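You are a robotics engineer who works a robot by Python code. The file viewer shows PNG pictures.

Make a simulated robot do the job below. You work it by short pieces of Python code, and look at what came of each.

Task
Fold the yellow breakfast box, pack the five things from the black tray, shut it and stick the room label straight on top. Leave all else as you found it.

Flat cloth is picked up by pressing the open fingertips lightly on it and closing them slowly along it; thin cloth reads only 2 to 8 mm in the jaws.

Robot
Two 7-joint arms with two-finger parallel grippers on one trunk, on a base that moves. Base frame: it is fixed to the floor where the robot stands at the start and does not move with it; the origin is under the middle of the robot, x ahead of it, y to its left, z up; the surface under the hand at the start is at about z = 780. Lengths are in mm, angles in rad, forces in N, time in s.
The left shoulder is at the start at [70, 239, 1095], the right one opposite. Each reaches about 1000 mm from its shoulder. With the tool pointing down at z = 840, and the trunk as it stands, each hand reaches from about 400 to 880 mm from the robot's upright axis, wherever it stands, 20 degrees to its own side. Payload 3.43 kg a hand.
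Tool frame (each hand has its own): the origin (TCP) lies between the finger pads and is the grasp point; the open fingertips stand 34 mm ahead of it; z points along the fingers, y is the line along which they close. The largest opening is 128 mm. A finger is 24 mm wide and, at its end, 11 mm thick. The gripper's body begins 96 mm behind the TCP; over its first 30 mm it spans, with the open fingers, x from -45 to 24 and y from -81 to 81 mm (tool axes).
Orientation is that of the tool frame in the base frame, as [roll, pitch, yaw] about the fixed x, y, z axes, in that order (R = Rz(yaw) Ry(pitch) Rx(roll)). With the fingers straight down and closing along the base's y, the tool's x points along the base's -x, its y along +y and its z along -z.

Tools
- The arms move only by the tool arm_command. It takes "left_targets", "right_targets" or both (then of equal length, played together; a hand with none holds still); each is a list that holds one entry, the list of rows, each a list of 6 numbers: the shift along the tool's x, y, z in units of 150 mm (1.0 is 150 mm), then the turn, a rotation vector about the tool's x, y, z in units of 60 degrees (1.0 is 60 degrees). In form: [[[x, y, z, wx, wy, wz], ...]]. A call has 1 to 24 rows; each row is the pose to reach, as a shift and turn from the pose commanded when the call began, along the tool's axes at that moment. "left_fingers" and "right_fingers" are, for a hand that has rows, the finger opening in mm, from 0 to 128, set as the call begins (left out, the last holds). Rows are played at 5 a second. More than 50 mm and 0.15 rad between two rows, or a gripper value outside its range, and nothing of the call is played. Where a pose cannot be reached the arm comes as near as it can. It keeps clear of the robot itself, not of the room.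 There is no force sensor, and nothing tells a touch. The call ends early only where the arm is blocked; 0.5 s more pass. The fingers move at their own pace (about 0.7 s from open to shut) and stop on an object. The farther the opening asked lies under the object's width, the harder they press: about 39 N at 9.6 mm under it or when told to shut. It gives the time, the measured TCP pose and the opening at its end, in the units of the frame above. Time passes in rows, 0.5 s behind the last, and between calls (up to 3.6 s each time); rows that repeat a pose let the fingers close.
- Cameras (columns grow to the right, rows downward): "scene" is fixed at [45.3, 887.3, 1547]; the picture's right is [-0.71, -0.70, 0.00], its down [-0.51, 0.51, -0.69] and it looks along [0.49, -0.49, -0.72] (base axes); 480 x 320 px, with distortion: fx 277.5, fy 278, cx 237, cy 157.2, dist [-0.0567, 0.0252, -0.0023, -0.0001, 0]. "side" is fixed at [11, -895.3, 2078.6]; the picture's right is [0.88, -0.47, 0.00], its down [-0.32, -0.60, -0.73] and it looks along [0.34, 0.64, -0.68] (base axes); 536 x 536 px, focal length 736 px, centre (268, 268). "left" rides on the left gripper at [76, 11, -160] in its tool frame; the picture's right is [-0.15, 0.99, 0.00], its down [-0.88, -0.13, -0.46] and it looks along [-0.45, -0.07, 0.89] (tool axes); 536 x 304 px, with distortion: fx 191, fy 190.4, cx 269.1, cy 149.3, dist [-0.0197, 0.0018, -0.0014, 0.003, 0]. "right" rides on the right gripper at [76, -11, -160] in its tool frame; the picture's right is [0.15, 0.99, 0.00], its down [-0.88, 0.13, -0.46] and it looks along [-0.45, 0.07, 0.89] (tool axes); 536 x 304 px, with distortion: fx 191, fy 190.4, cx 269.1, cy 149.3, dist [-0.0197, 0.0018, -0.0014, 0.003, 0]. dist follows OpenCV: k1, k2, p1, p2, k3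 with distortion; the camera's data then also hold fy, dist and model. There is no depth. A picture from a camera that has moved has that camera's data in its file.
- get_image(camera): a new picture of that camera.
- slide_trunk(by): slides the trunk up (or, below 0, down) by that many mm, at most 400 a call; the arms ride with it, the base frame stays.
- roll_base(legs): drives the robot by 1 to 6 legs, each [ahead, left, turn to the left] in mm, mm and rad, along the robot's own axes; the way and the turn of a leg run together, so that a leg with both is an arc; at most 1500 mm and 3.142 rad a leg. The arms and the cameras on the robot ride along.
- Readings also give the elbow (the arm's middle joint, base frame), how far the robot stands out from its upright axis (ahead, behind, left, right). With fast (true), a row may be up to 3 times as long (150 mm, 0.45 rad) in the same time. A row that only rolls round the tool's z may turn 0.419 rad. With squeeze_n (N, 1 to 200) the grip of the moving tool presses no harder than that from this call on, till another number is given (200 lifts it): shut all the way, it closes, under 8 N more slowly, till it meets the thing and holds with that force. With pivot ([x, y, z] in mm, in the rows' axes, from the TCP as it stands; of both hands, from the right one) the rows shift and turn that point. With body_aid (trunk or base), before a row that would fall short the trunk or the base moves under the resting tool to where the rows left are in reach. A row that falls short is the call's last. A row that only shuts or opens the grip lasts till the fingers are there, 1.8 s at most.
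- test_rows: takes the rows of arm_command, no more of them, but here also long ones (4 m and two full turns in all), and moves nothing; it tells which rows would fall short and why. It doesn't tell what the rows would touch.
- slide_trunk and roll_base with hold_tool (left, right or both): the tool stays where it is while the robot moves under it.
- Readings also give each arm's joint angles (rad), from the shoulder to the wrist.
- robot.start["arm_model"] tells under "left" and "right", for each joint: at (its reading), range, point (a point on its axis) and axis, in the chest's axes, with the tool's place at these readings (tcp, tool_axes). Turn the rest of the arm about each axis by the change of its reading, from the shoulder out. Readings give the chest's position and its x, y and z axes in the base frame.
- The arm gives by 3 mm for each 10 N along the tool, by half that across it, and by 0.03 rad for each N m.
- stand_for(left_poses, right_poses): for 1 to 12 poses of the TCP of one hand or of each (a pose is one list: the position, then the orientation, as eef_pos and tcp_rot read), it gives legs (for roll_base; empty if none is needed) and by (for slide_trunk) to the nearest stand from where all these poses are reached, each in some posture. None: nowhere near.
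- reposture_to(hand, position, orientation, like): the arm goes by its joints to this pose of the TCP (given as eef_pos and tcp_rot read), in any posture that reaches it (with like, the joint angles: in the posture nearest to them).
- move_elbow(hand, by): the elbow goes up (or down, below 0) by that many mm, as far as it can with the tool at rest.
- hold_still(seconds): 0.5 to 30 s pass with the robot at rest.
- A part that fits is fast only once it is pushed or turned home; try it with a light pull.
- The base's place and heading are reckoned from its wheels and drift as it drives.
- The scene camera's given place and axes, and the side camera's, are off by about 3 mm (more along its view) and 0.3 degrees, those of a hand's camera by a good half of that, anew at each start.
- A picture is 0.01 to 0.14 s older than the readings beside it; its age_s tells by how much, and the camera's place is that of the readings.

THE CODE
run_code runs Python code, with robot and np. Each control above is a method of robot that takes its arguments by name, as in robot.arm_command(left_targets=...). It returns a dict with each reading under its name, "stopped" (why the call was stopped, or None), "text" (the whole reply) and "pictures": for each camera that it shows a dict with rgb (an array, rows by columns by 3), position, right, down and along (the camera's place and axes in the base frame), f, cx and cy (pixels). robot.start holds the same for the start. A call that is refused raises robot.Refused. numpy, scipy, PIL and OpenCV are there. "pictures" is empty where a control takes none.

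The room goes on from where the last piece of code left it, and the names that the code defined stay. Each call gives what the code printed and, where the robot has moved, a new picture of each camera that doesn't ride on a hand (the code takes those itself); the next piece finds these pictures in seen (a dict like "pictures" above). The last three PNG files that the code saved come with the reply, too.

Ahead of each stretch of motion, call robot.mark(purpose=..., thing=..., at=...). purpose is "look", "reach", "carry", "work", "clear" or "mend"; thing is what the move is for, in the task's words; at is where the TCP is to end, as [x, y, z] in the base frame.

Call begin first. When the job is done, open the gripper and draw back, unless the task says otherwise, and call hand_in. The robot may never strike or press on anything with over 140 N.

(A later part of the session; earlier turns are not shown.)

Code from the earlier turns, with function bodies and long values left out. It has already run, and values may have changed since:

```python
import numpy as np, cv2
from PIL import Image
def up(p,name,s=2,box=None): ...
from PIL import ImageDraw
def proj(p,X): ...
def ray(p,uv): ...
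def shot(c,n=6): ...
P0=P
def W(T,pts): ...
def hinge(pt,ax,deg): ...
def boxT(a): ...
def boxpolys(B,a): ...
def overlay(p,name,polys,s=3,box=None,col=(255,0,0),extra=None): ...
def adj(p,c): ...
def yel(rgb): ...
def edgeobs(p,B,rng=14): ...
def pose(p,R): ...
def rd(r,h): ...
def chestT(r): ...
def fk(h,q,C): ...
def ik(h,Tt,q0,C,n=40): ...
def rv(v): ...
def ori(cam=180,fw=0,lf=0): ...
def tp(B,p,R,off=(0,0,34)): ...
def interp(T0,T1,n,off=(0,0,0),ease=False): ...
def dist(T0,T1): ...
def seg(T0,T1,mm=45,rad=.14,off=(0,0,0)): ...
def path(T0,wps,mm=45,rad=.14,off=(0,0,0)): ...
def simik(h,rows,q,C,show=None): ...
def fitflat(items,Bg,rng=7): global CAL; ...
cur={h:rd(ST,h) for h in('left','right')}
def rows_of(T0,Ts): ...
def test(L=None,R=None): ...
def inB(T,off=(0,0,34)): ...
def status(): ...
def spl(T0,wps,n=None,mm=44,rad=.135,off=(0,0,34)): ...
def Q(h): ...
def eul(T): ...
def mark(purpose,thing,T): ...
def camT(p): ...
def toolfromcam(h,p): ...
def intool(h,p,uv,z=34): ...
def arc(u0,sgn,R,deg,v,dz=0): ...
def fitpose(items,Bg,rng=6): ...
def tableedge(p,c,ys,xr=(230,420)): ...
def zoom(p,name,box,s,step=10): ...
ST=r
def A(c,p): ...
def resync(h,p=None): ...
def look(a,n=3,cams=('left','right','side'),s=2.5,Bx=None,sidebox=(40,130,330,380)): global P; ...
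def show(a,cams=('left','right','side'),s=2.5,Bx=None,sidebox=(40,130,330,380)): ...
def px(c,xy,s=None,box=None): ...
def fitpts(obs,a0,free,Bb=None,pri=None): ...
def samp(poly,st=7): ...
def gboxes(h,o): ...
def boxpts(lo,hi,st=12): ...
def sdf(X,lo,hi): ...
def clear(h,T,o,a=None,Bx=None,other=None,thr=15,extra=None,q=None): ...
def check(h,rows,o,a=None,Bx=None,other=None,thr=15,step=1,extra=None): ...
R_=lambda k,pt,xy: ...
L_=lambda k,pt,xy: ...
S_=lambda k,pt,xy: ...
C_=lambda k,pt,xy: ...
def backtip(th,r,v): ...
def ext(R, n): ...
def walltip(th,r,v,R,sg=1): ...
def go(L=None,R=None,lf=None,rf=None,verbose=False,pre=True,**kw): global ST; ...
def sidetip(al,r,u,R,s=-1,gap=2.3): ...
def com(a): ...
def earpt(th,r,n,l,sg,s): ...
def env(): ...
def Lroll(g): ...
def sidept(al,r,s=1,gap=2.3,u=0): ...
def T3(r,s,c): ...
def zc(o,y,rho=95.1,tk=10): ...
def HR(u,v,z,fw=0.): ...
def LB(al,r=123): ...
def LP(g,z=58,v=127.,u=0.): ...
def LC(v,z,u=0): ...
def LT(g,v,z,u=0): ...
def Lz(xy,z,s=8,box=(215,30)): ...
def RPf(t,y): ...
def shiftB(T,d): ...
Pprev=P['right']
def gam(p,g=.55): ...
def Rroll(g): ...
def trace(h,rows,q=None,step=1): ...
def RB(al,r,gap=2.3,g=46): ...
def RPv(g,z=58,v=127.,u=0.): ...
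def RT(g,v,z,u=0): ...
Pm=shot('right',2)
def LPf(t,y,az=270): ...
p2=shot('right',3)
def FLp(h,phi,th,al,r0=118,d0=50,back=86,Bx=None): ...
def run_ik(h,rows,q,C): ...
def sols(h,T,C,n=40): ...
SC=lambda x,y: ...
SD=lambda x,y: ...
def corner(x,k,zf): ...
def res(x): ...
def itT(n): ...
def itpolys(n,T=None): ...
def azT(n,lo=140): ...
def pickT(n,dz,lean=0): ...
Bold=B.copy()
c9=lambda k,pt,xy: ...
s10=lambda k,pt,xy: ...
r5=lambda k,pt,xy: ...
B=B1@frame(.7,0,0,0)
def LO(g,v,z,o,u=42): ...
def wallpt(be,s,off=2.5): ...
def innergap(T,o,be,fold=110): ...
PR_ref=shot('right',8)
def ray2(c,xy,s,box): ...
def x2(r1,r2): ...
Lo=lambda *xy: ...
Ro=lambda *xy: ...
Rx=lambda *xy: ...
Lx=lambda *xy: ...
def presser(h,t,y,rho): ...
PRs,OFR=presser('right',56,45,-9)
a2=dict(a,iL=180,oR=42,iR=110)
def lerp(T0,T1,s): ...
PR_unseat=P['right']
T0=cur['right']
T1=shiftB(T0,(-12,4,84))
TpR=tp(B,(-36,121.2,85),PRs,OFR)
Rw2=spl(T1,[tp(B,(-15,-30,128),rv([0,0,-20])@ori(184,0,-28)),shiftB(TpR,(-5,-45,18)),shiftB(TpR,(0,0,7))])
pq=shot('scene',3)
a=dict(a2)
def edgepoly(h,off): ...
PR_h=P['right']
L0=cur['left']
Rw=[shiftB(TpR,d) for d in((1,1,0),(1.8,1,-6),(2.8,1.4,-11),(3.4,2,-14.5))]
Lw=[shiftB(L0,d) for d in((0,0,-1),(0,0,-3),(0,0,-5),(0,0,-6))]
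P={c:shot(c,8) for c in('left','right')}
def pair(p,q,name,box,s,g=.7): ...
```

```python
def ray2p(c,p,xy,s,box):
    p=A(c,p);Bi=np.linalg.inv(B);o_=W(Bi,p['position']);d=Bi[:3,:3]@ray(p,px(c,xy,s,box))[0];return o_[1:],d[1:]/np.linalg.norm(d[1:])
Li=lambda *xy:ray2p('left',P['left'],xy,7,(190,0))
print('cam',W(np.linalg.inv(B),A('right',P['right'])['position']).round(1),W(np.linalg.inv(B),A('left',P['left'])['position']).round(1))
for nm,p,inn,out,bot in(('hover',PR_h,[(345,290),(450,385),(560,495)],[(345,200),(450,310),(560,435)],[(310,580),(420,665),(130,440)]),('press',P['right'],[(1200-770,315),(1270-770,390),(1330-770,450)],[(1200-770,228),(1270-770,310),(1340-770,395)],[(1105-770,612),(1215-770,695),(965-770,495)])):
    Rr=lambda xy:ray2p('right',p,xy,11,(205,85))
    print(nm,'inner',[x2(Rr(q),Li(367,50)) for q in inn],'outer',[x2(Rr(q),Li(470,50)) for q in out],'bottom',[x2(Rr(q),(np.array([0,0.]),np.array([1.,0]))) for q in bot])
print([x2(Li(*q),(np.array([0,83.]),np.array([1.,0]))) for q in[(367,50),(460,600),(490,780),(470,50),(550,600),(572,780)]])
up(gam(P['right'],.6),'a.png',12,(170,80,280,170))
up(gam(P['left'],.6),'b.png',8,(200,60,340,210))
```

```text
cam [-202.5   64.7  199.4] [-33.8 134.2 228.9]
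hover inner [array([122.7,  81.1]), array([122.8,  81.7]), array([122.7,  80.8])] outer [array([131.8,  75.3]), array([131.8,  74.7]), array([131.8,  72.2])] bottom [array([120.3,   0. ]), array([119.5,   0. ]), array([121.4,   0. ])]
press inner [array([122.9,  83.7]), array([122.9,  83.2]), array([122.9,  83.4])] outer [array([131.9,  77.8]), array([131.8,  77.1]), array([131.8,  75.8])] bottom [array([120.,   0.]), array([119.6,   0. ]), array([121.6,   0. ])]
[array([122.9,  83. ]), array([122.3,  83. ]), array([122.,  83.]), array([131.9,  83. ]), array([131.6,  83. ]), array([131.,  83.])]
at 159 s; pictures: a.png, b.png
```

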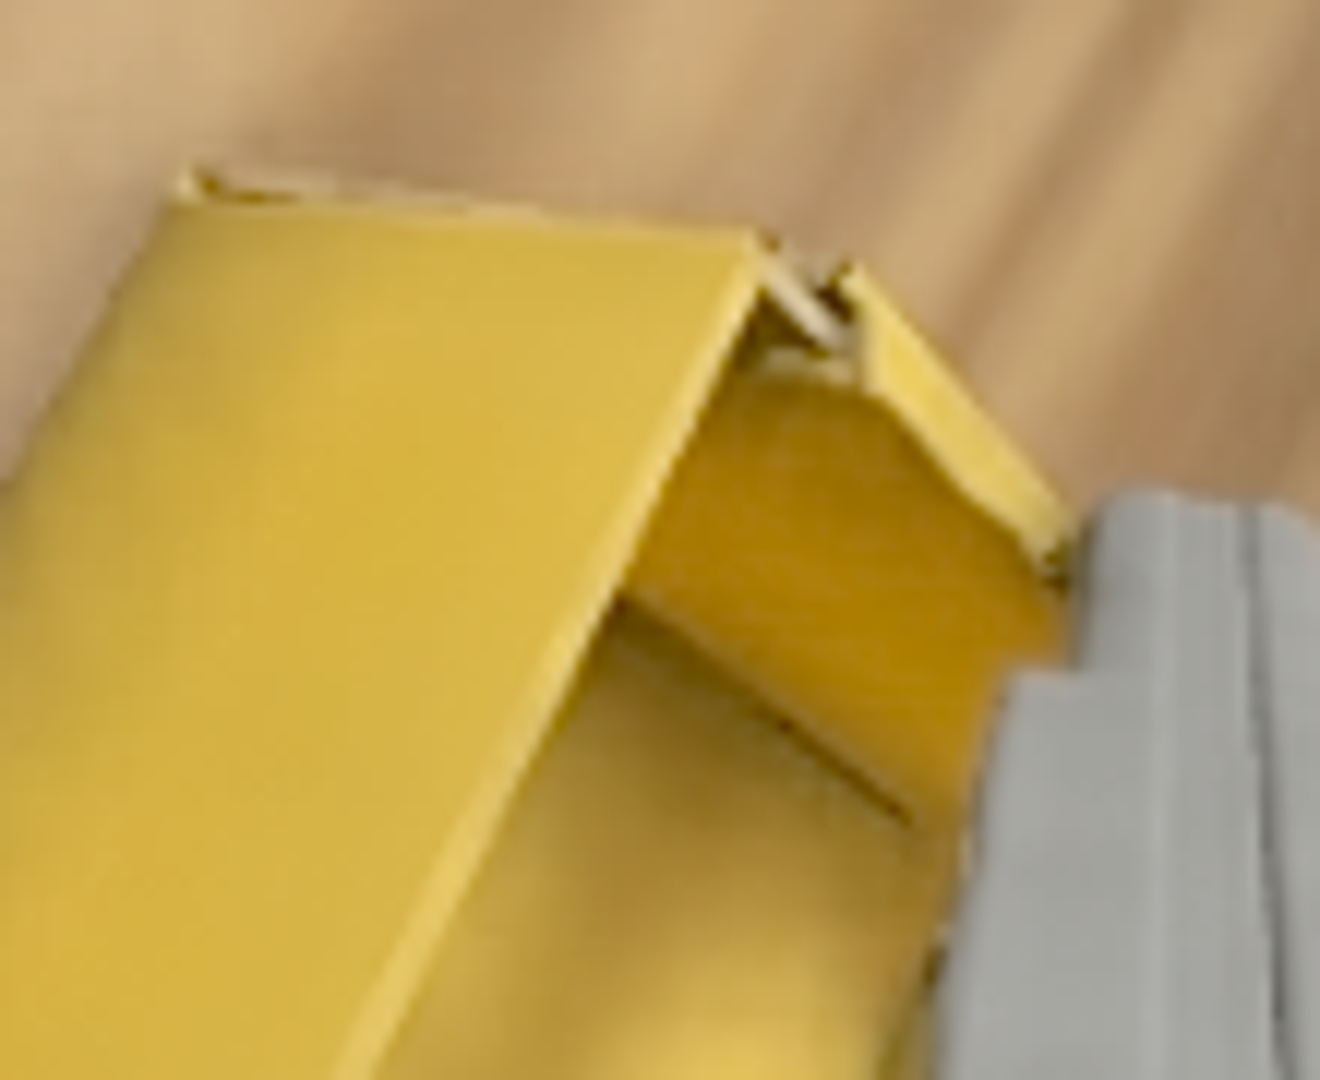

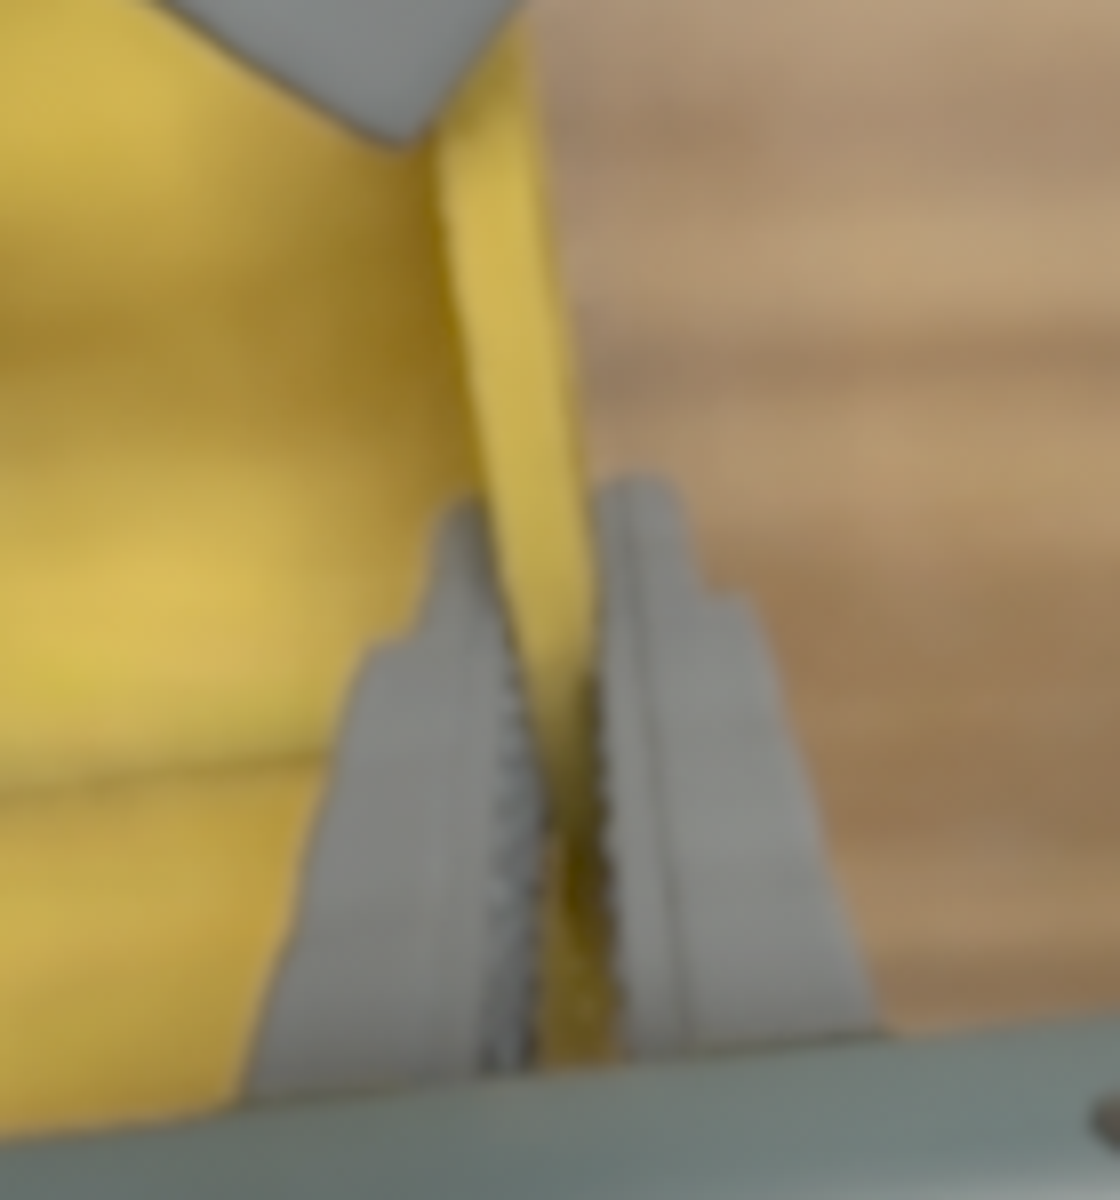

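```python
def onu(c,p,xy,s,box,u,ax=0):
    p=A(c,p);Bi=np.linalg.inv(B);o_=W(Bi,p['position']);d=Bi[:3,:3]@ray(p,px(c,xy,s,box))[0];return (o_+d*(u-o_[ax])/d[ax]).round(1)
bx=(170,80)
print('base corner on z=-2.3',onu('right',P['right'],(185,170),12,bx,-2.3,2),onu('right',P['right'],(170,200),12,bx,-2.3,2))
u0=onu('right',P['right'],(185,170),12,bx,-2.3,2)[0]
for nm,xy,u in(('outer top',(852,262),-81.5),('outer top low',(843,285),-81.5),('strip end outer',(872,305),-79.5),('strip inner',(880,398),-79.5),('strip under inner',(860,385),-79.5),('inner wall end',(770,362),-79.5),('front top',(757,232),-91.5),('front top in',(765,262),-89),('ear',(845,345),-76)):
    print(nm,onu('right',P['right'],xy,12,bx,u),onu('right',P['right'],xy,12,bx,u+2))
pair(PR_h,P['right'],'a.png',(225,92,257,122),24,.8)
print(np.linalg.inv(B)@rd(ST,'left'))
```

```text
base corner on z=-2.3 [-80.1 130.   -2.3] [-80.  126.8  -2.3]
outer top [-81.5 129.9  82. ] [-79.5 131.   80. ]
outer top low [-81.5 127.9  82.2] [-79.5 129.   80.2]
strip end outer [-79.5 127.7  83.8] [-77.5 128.7  82. ]
strip inner [-79.5 120.2  88.6] [-77.5 121.1  86.8]
strip under inner [-79.5 121.   86.2] [-77.5 121.9  84.4]
inner wall end [-79.5 121.5  76.9] [-77.5 122.5  74.9]
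front top [-91.5 125.8  82.1] [-89.5 126.9  79.9]
front top in [-89.  124.9  81.5] [-87.  125.9  79.4]
ear [-76.  125.7  79.8] [-74.  126.7  77.9]
[[ -1.      0.01    0.001  42.685]
 [  0.01    1.      0.011 123.968]
 [ -0.001   0.011  -1.     68.6  ]
 [  0.      0.      0.      1.   ]]
at 159 s; pictures: a.png
```

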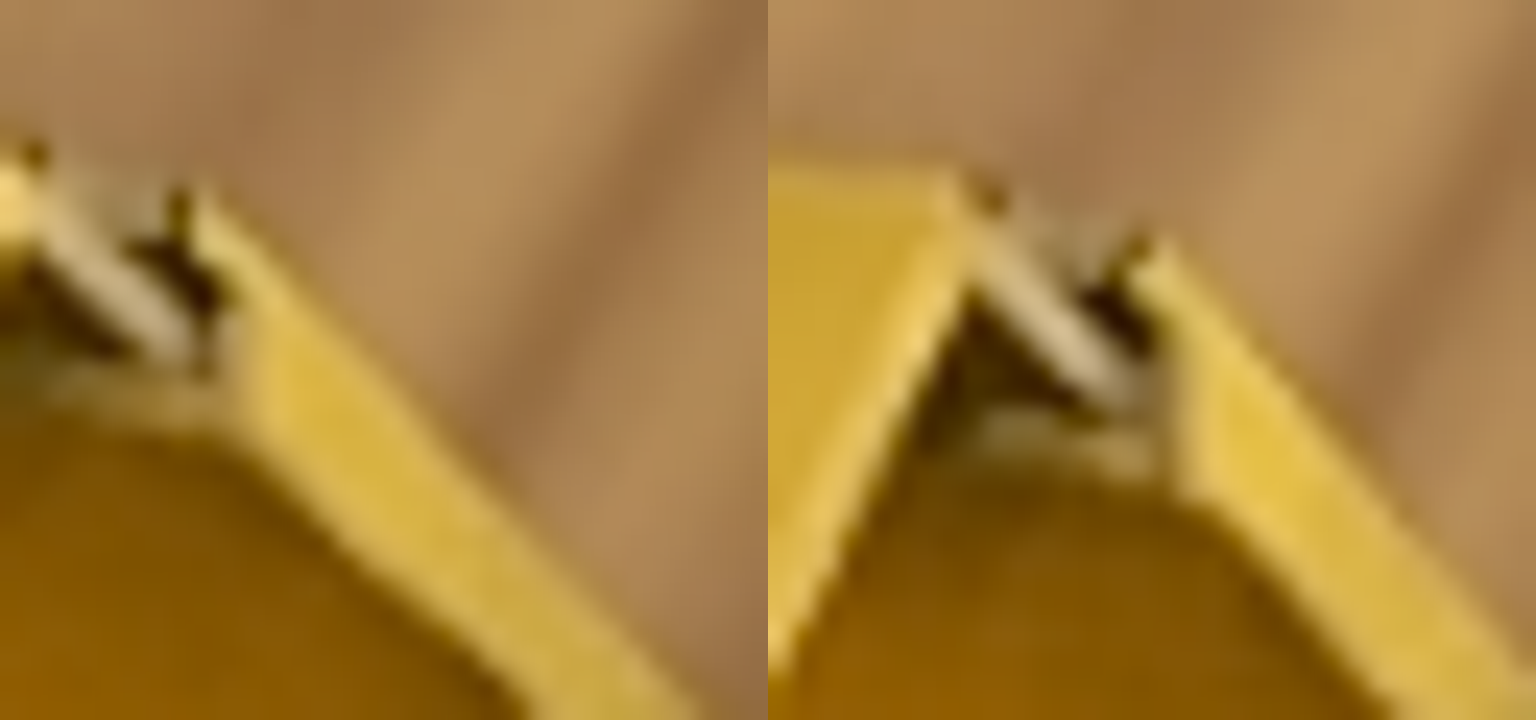

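```python
PR_p1=P['right']
def rotB(T,pt,ax,deg): return B@hinge(pt,ax,deg)@np.linalg.inv(B)@T
L0=cur['left'];R0=cur['right']
L1=shiftB(rotB(L0,(44,129,75),(1,0,0),3.0),(0,0,2))
print(inB(L0),inB(L1),(np.linalg.inv(B)@L1)[:3,2].round(3))
Rw=[shiftB(R0,(-1.5,-1.5,9))]*3
Lw=[shiftB(L0,(0,0,2)),lerp(L0,L1,.7),L1]
mark('mend','breakfast box left wall',L1)
r=go(Lw,Rw)
print(inB(rd(ST,'right'),OFR),inB(cur['right'],OFR),(np.linalg.inv(B)@rd(ST,'left'))[:3,2].round(3))
P={c:shot(c,8) for c in('left','right')}
pair(PR_p1,P['right'],'b.png',(205,85,275,165),11)
pair(PR_p1,P['right'],'a.png',(225,92,257,122),24,.8)
```

```text
[ 44.  124.3  29. ] [ 44.    126.714  30.817] [-0.     0.078 -0.997]
t 160.1 left tip [ 42.8 124.7  34.3] err [-1.2 -2.   3.5] rot [-0.045 -0.002 -0.006] op 9.4 [ 1.74  0.48 -1.82  1.6   1.7  -1.42  1.14]
t 160.1 right tip [-31.2 125.3  90.6] err [-2.6  0.5  2.1] rot [0.002 0.004 0.001] op 0.1 [ 1.53  0.36 -1.72  2.21 -2.64  1.05 -0.07]
[-36.718 122.24   81.651] [-34.1 121.7  79.5] [ 0.002  0.034 -0.999]
at 160 s; pictures: scene, side, b.png, a.png
```

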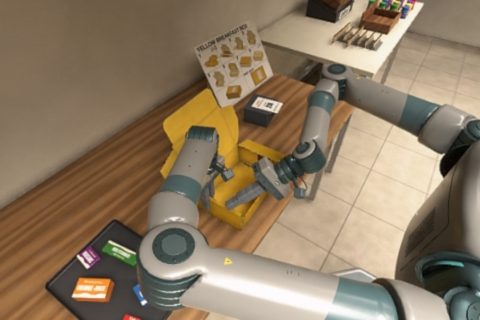

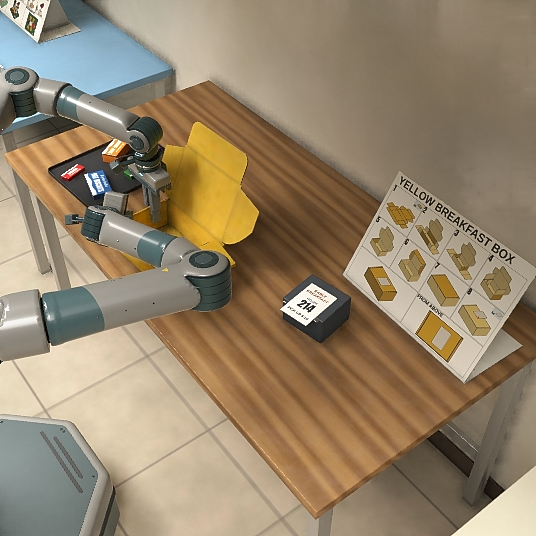

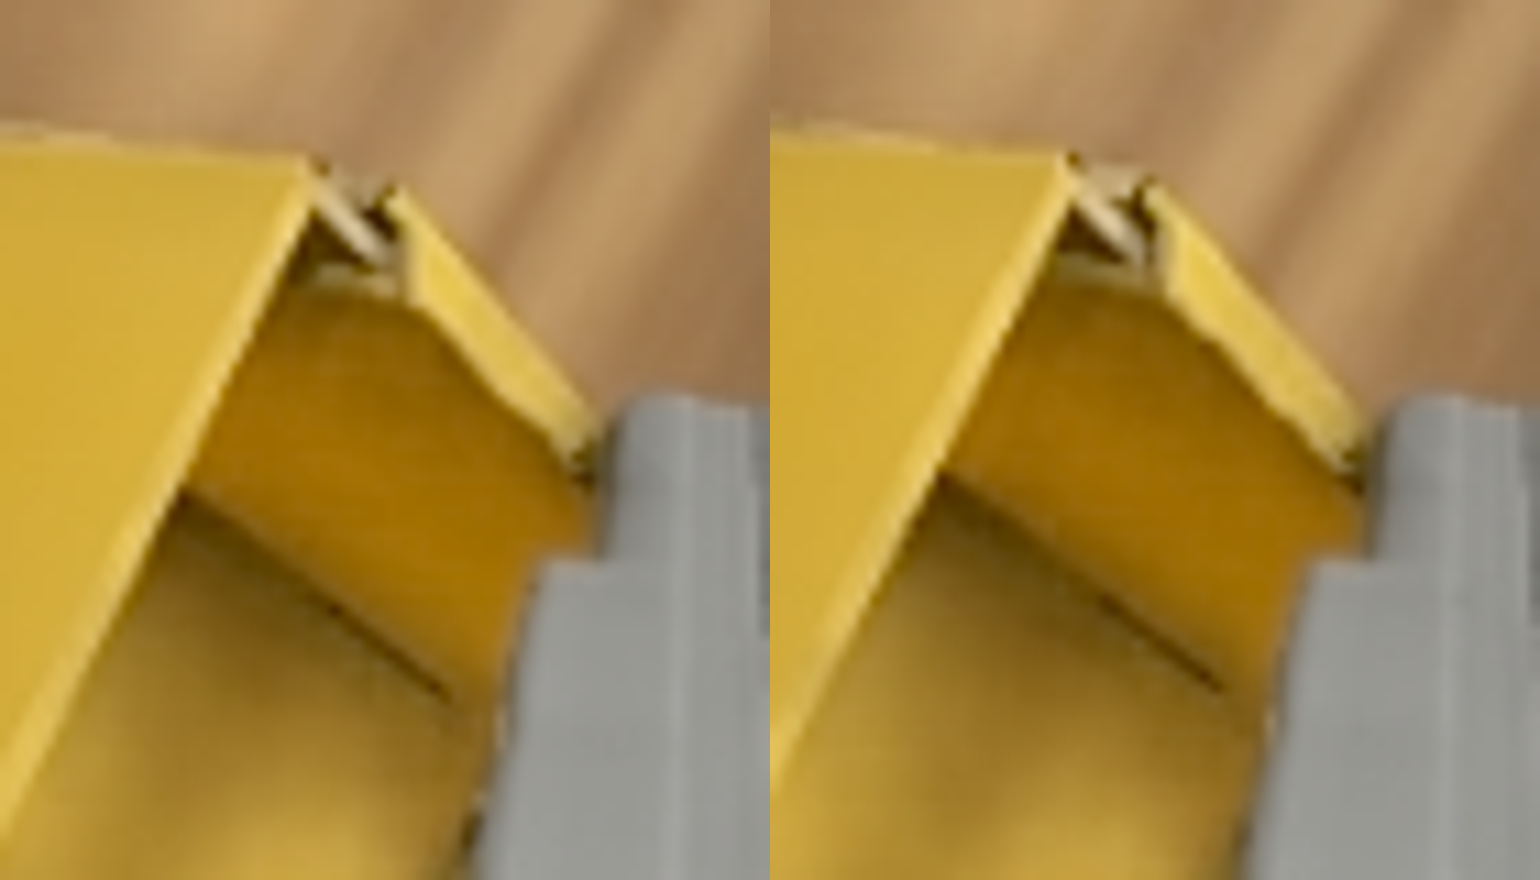

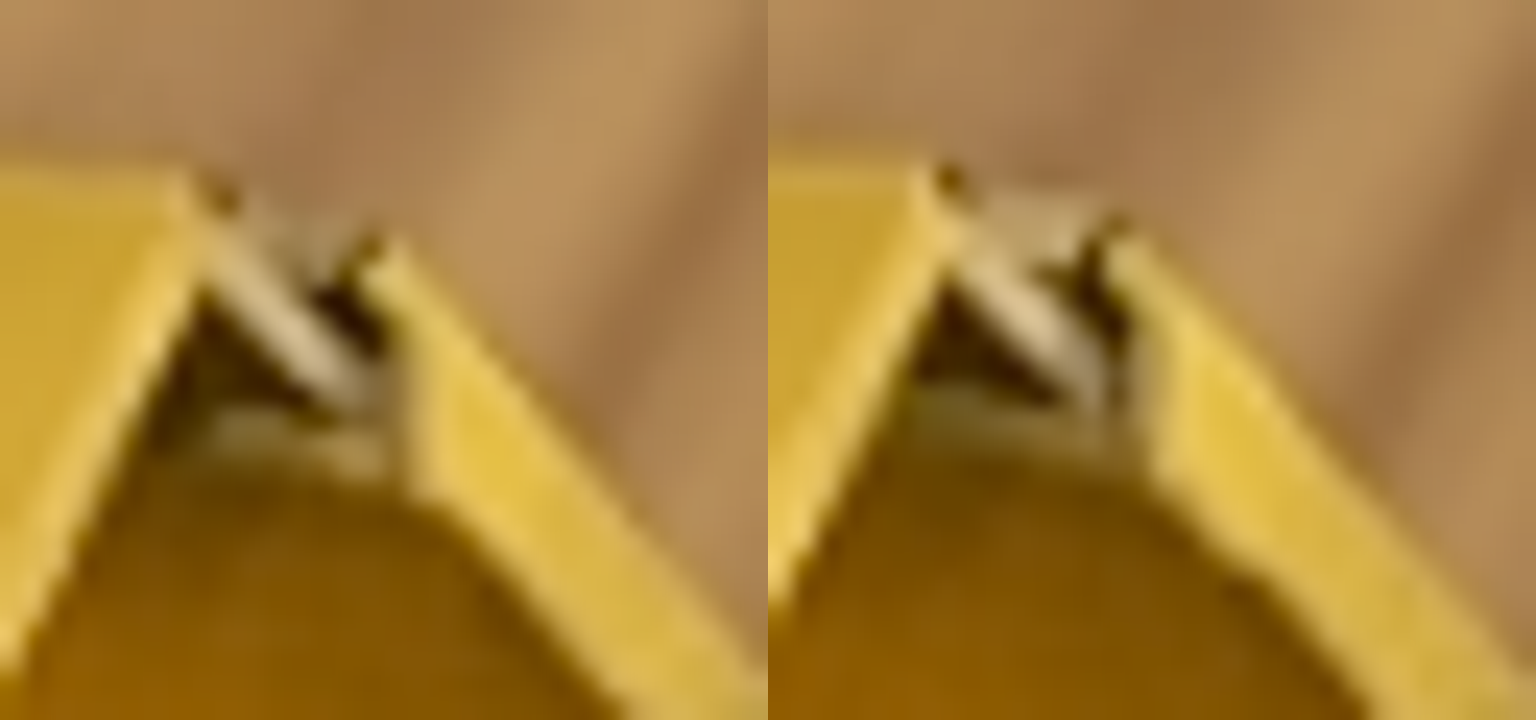

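```python
print([l for l in robot.start['text'].split('\n') if any(w in l.lower() for w in('click','sound','hear'))])
def rect(p,c,u0,u1,v0,v1,z=0,su=8,sv=24,g=.7):
    p=A(c,gam(p,g));U,V=np.meshgrid(np.arange(u0,u1,1/su),np.arange(v0,v1,1/sv))
    uv=proj(p,W(B,np.stack([U,V,np.full_like(U,z)],-1))).astype(np.float32)
    return cv2.remap(p['rgb'],uv[...,0],uv[...,1],cv2.INTER_CUBIC)
ims=[rect(p,'right',-80,82,112,134) for p in(PR_ref,PR_unseat)]
I=Image.fromarray(np.vstack(ims));d=ImageDraw.Draw(I)
for k in range(2):
    for v in range(112,134,2): d.text((2,k*528+(v-112)*24-5),str(v),fill=(0,255,255));d.line([25,k*528+(v-112)*24,35,k*528+(v-112)*24],fill=(0,255,255))
I.save('a.png')
for im in ims:
    L=im.astype(float)[...,:2].mean(-1)
    for u0,u1 in((-54,-32),(-15,15),(32,55)):
        print(u0,L[::12,(u0+80)*8:(u1+80)*8].mean(1).round().astype(int).tolist())
ims2=[rect(p,'right',-20,82,112,134) for p in(PR_h,PR_p1,P['right'])]
Image.fromarray(np.hstack([i[:,::2] for i in ims2])).save('b.png')
```

```text
[]
-54 [121, 120, 118, 117, 115, 114, 113, 111, 110, 111, 111, 107, 95, 76, 57, 45, 42, 41, 40, 39, 44, 55, 70, 83, 89, 87, 84, 82, 84, 88, 92, 94, 95, 95, 95, 95, 95, 95, 95, 95, 94, 93, 93, 94]
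-15 [137, 137, 136, 136, 135, 135, 134, 133, 132, 131, 131, 129, 128, 127, 125, 124, 123, 122, 121, 120, 119, 117, 116, 115, 113, 111, 111, 113, 117, 123, 127, 129, 130, 130, 130, 130, 130, 130, 130, 131, 131, 131, 132, 132]
32 [126, 125, 124, 124, 123, 122, 121, 121, 120, 118, 111, 100, 88, 78, 71, 65, 57, 52, 51, 59, 72, 85, 95, 99, 99, 97, 96, 96, 98, 100, 101, 102, 103, 103, 103, 103, 103, 103, 104, 105, 106, 108, 110, 112]
-54 [107, 105, 103, 101, 99, 97, 95, 93, 90, 88, 86, 84, 83, 81, 80, 79, 75, 68, 61, 57, 58, 59, 56, 52, 54, 65, 77, 82, 84, 84, 85, 87, 88, 90, 92, 93, 95, 96, 97, 98, 100, 101, 102, 103]
-15 [134, 132, 130, 127, 125, 123, 121, 120, 118, 115, 113, 111, 110, 108, 107, 105, 104, 102, 100, 97, 94, 92, 89, 87, 88, 92, 99, 106, 111, 113, 114, 115, 116, 117, 118, 119, 120, 121, 122, 123, 124, 126, 126, 127]
32 [121, 119, 117, 115, 114, 112, 110, 109, 107, 107, 106, 107, 106, 102, 93, 81, 71, 67, 67, 69, 71, 73, 80, 89, 97, 101, 103, 103, 104, 105, 106, 107, 109, 110, 111, 113, 114, 116, 117, 117, 118, 119, 119, 119]
at 160 s; pictures: a.png, b.png
```

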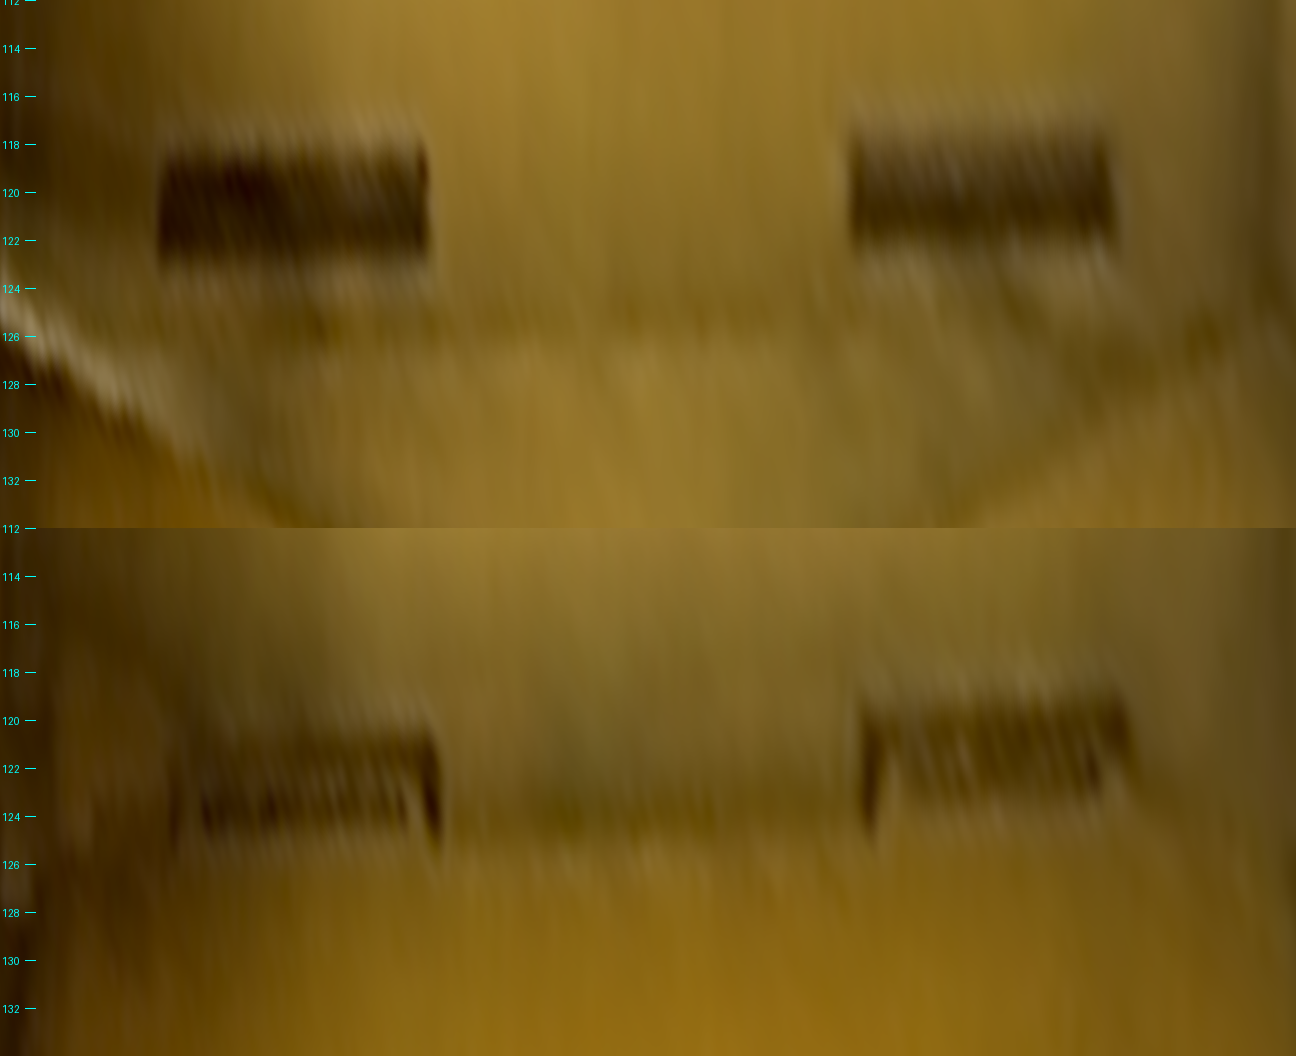

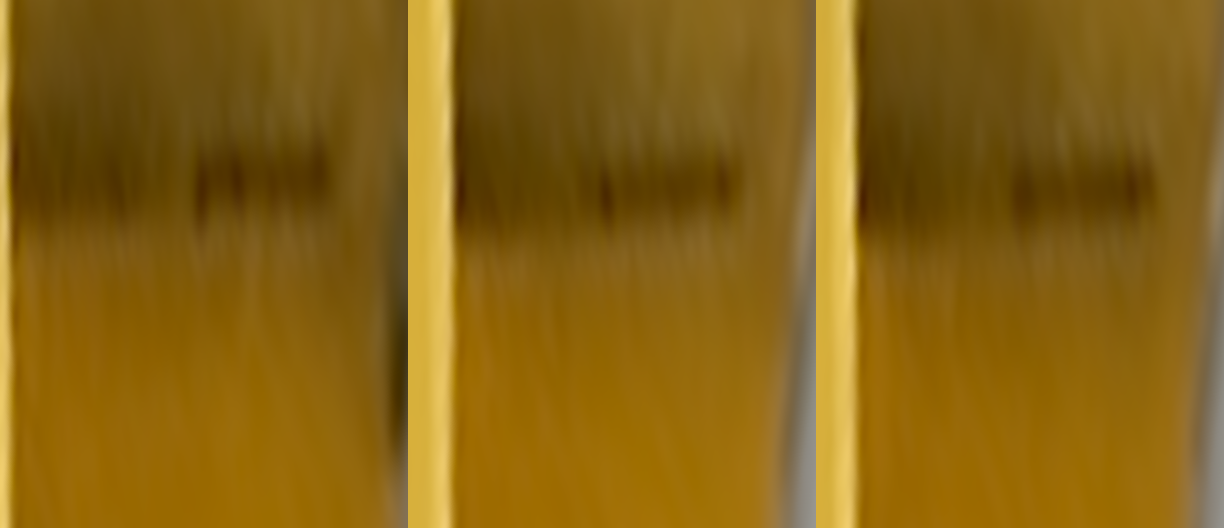

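```python
PR_p2=P['right']
L0=cur['left'];L1=shiftB(rotB(L0,(44,129,75),(1,0,0),-1.0),(0,0,-3))
Rw=[shiftB(TpR,d) for d in((3,1.8,-12),(4,2.6,-16.5),(4.4,3,-18.5))]
Lw=[lerp(L0,L1,s) for s in(.4,.8,1)]
mark('work','breakfast box left wall, tabs into slots',Rw[-1])
r=go(Lw,Rw)
print(inB(rd(ST,'right'),OFR),inB(cur['right'],OFR),(np.linalg.inv(B)@rd(ST,'left'))[:3,2].round(3))
P={c:shot(c,8) for c in('left','right')}
pair(PR_p2,P['right'],'b.png',(205,85,275,165),11)
pair(PR_p2,P['right'],'a.png',(225,92,257,122),24,.8)
```

```text
t 161.0 left tip [ 42.9 124.6  34.2] err [-1.1 -1.3  6.4] rot [-0.033 -0.004 -0.005] op 9.3 [ 1.73  0.48 -1.82  1.6   1.7  -1.42  1.13]
t 161.0 right tip [-31.2 124.3  91. ] err [-5.1 -3.  15.5] rot [ 0.014 -0.012  0.002] op 0.1 [ 1.51  0.36 -1.72  2.2  -2.68  1.05 -0.08]
[-36.587 121.325  81.885] [-31.6 124.2  66.5] [ 0.004  0.029 -1.   ]
at 161 s; pictures: scene, side, b.png, a.png
```

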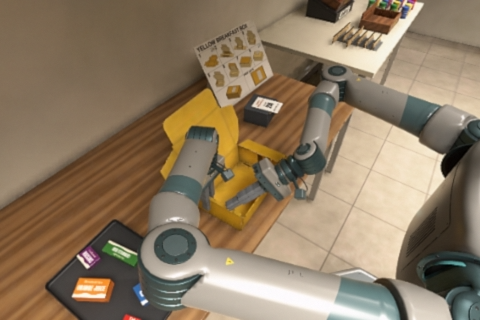

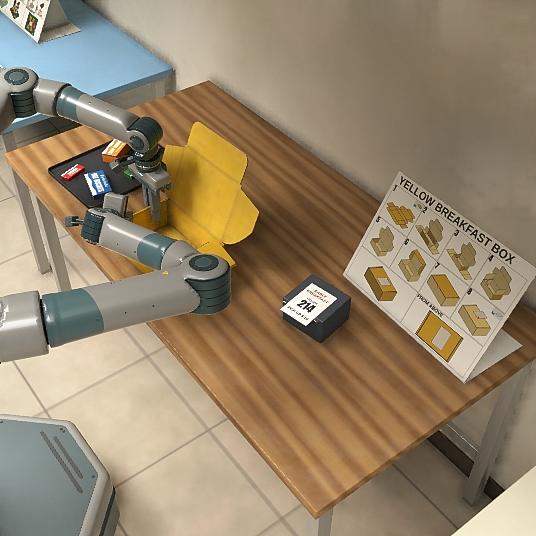

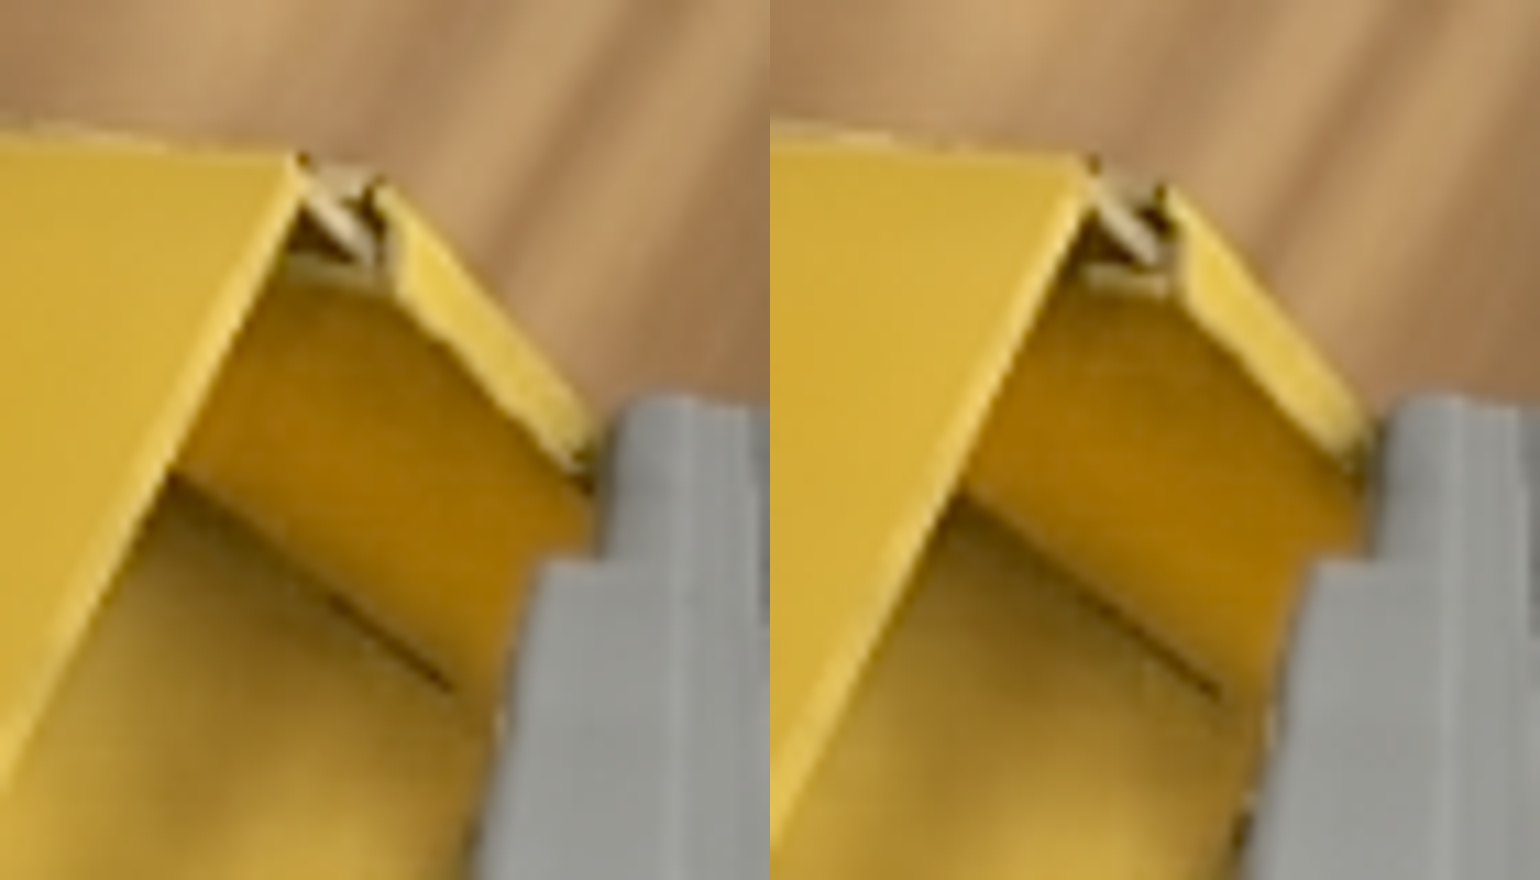

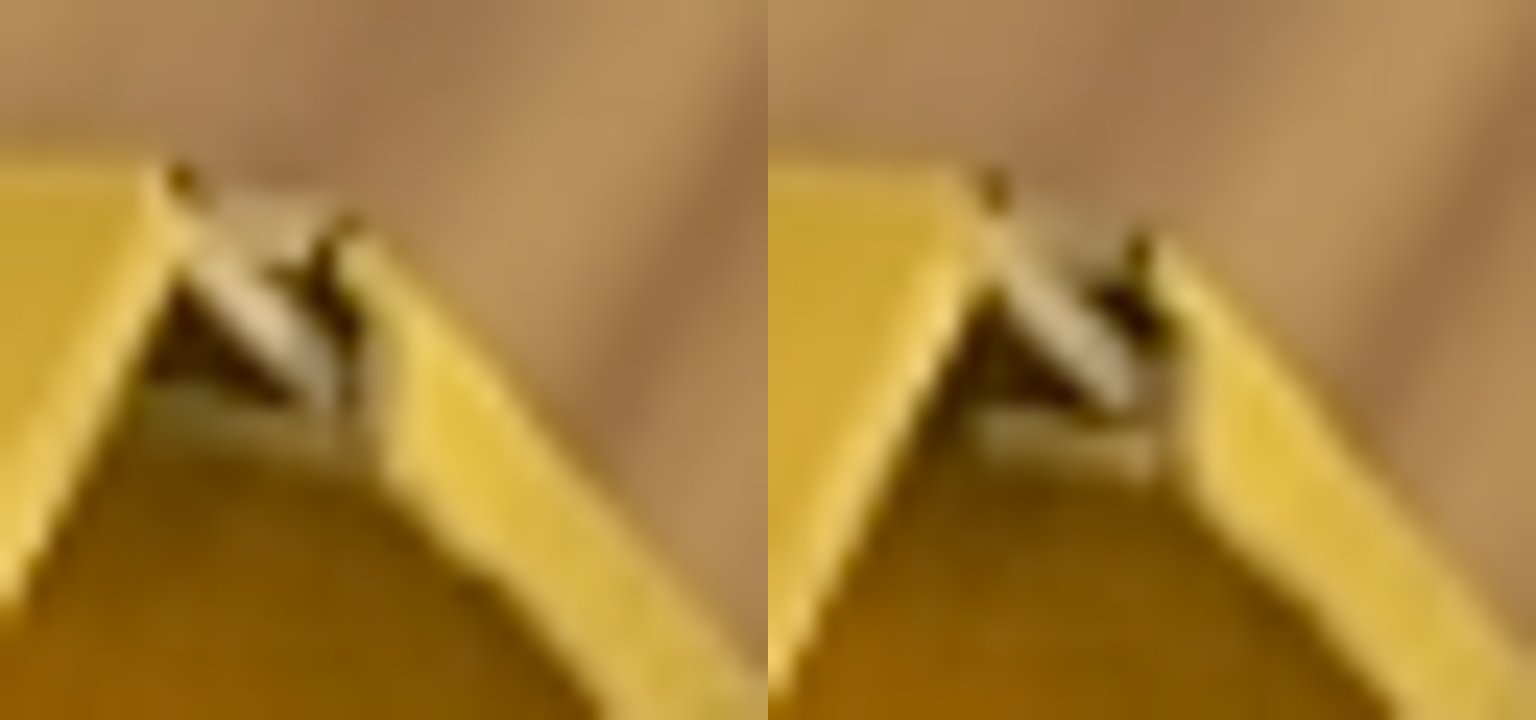

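```python
pp=A('right',PR_ref);Bi=np.linalg.inv(B);oc=W(Bi,pp['position'])+[1.2,-1.6,0]
top=np.array([0,120.5,85.5]);fe=np.array([0,74.4,19.]);dw=(fe-top)/np.linalg.norm(fe-top);nw=np.cross([1,0,0],dw)
for nm,xy in(('root',(410,465)),('root',(540,228)),('root',(228,800)),('root',(137,965)),('edge',(320,630)),('corner',(100,1050)),('tip',(395,448)),('tip',(503,245)),('tip',(448,345)),('tip',(201,812)),('tip',(128,950))):
    d=Bi[:3,:3]@ray(pp,px('right',xy,7,(400,20)))[0];X=oc+d*((top-oc)@nw)/(d@nw);print(nm,round(X[0],1),round((X-top)@dw,1))
P['side']=shot('side',8);P['scene']=shot('scene',8)
up(gam(P['left'],.7),'a.png',2.5)
up(P0['left'],'b.png',2.5)
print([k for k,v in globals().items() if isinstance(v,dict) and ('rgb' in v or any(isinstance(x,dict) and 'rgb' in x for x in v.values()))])
```

```text
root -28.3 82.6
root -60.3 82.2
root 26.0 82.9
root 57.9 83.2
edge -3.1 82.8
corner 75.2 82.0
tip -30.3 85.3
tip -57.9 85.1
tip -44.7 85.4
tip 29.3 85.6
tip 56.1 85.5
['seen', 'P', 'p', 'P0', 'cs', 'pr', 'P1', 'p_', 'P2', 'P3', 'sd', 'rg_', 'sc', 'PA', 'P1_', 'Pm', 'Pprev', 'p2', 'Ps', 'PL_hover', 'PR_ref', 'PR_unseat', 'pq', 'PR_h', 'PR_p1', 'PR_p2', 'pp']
at 161 s; pictures: a.png, b.png
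```

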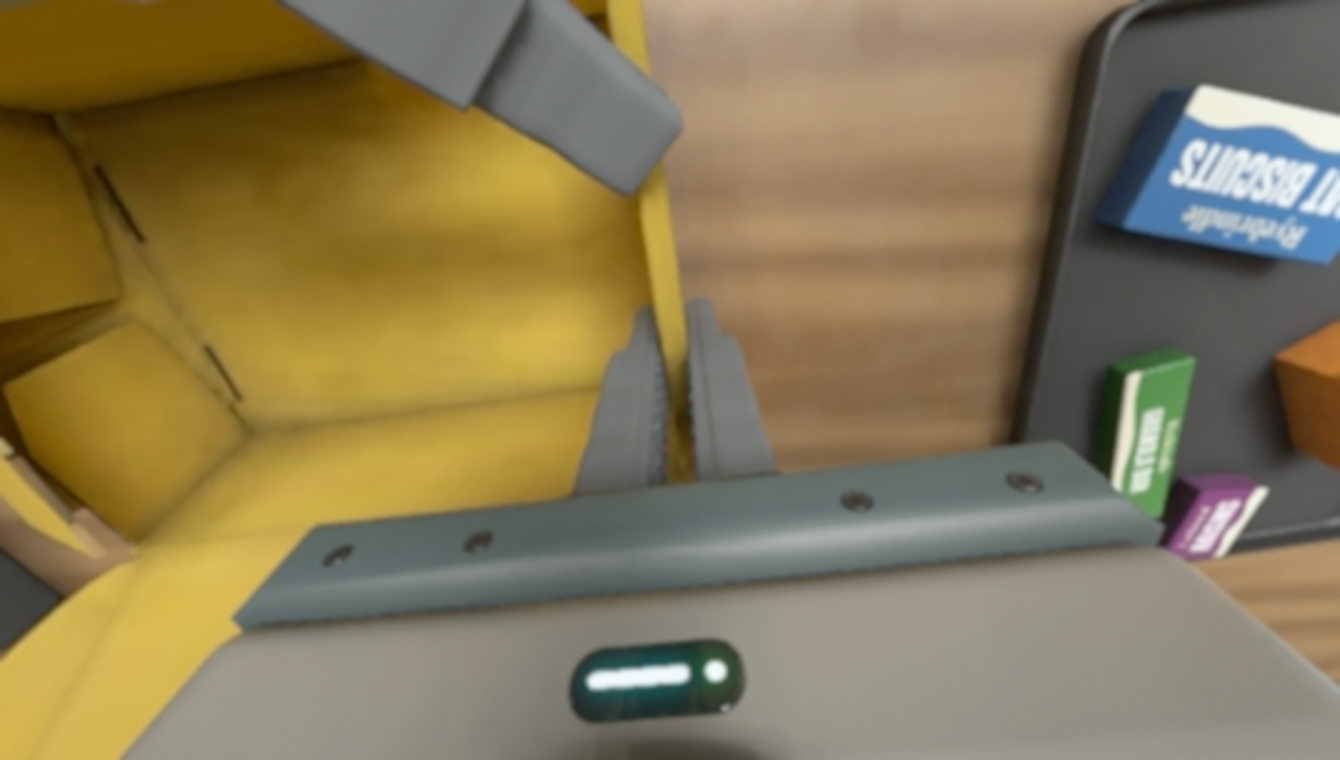

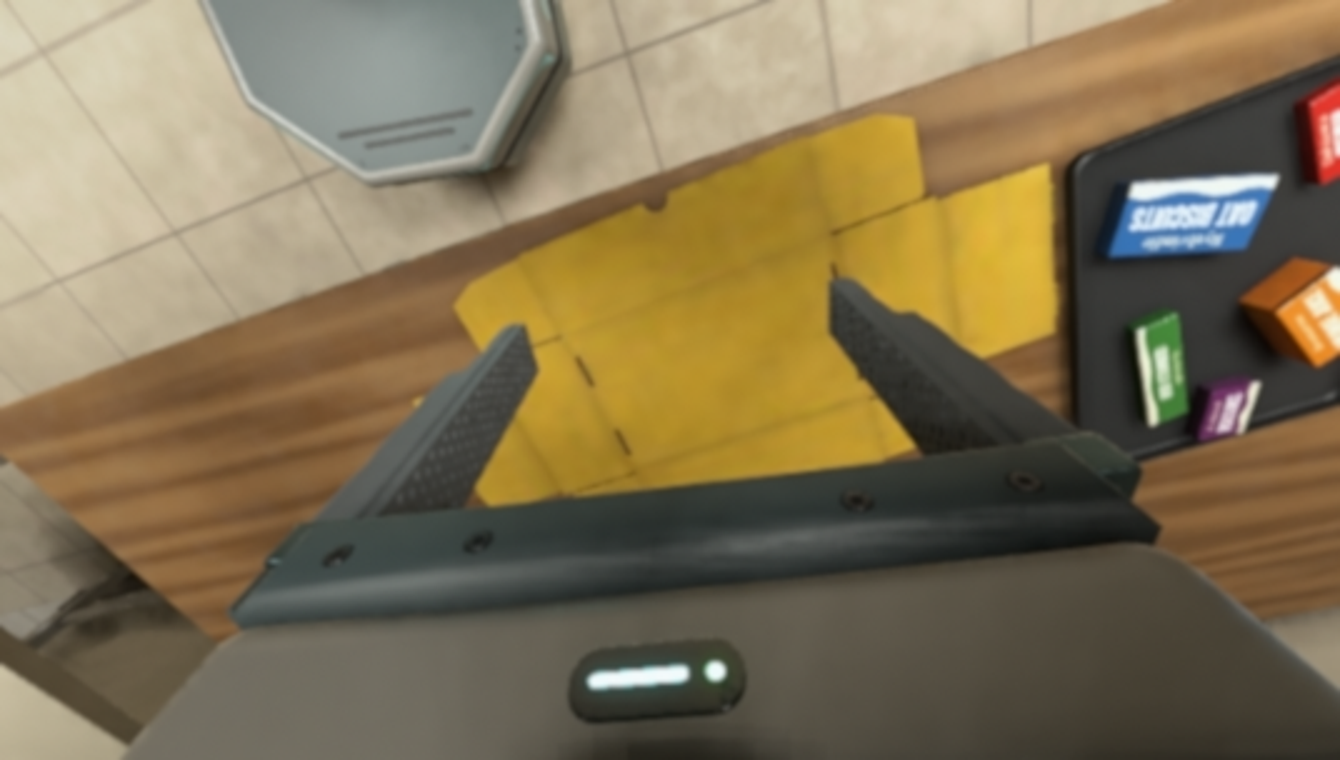

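```python
Bo=np.linalg.inv(Bold)
for k in ['p','p_','P2','P3','sd','rg_','sc','PA','P1_','Pm','Pprev','p2']:
    v=globals()[k]
    for c,x in ([('?',v)] if 'rgb' in v else v.items()):
        print(k,c,x['rgb'].shape,W(Bo,x['position']).round(),(Bo[:3,:3]@x['along']).round(2))
print(type(p),p.keys())
```

```text
p ? (304, 536, 3) [-83.  35. 197.] [ 0.84  0.23 -0.49]
p_ ? (304, 536, 3) [-101.  438.  398.] [ 0.45 -0.06 -0.89]
P2 left (304, 536, 3) [-16.  23. 134.] [ 0.84 -0.04 -0.54]
P2 right (304, 536, 3) [443. -81. 215.] [-0.12 -0.44 -0.89]
P3 left (304, 536, 3) [-17.  23. 134.] [ 0.84 -0.04 -0.54]
P3 right (304, 536, 3) [412. -81. 279.] [-0.12 -0.44 -0.89]
P3 side (536, 536, 3) [ -566. -1282.  1296.] [ 0.46  0.57 -0.68]
P3 scene (320, 480, 3) [-193.  462.  765.] [ 0.39 -0.58 -0.72]
sd ? (536, 536, 3) [ -569. -1286.  1296.] [ 0.46  0.57 -0.69]
rg_ ? (304, 536, 3) [ 205. -463.  444.] [ 0.45 -0.02 -0.89]
sc ? (320, 480, 3) [-193.  460.  763.] [ 0.39 -0.58 -0.72]
PA left (304, 536, 3) [-97.  43. 178.] [ 0.6  -0.09 -0.79]
PA right (304, 536, 3) [ -85. -228.  218.] [ 0.09  0.57 -0.82]
P1_ right (304, 536, 3) [-13. -20. 268.] [ 0.07 -0.45 -0.89]
P1_ side (536, 536, 3) [ -566. -1282.  1296.] [ 0.46  0.57 -0.68]
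Pm ? (304, 536, 3) [ -33. -125.  232.] [ 0.44  0.02 -0.9 ]
Pprev ? (304, 536, 3) [-51.  -4. 252.] [ 0.21  0.54 -0.82]
p2 ? (304, 536, 3) [ -35. -127.  232.] [ 0.45  0.03 -0.89]
<class 'dict'> dict_keys(['position', 'right', 'down', 'along', 'f', 'cx', 'cy', 'fy', 'dist', 'model', 'age_s', 'rgb'])
at 161 s; pictures: none, as the robot has not moved
```

```python
Bk=B.copy();B=Bold
ims=[rect(x,'right',-80,82,111,131,su=8,sv=16) for x in(Pm,p2,Pprev)]
B=Bk
ims.append(rect(PR_unseat,'right',-80,82,113,133,su=8,sv=16))
Image.fromarray(np.vstack(ims)).save('a.png')
up(gam(Pprev,.7),'b.png',2.5)
pair(Pm,PR_unseat,'c.png',(430,40,536,230),7)
```

```text
at 161 s; pictures: a.png, b.png, c.png
```

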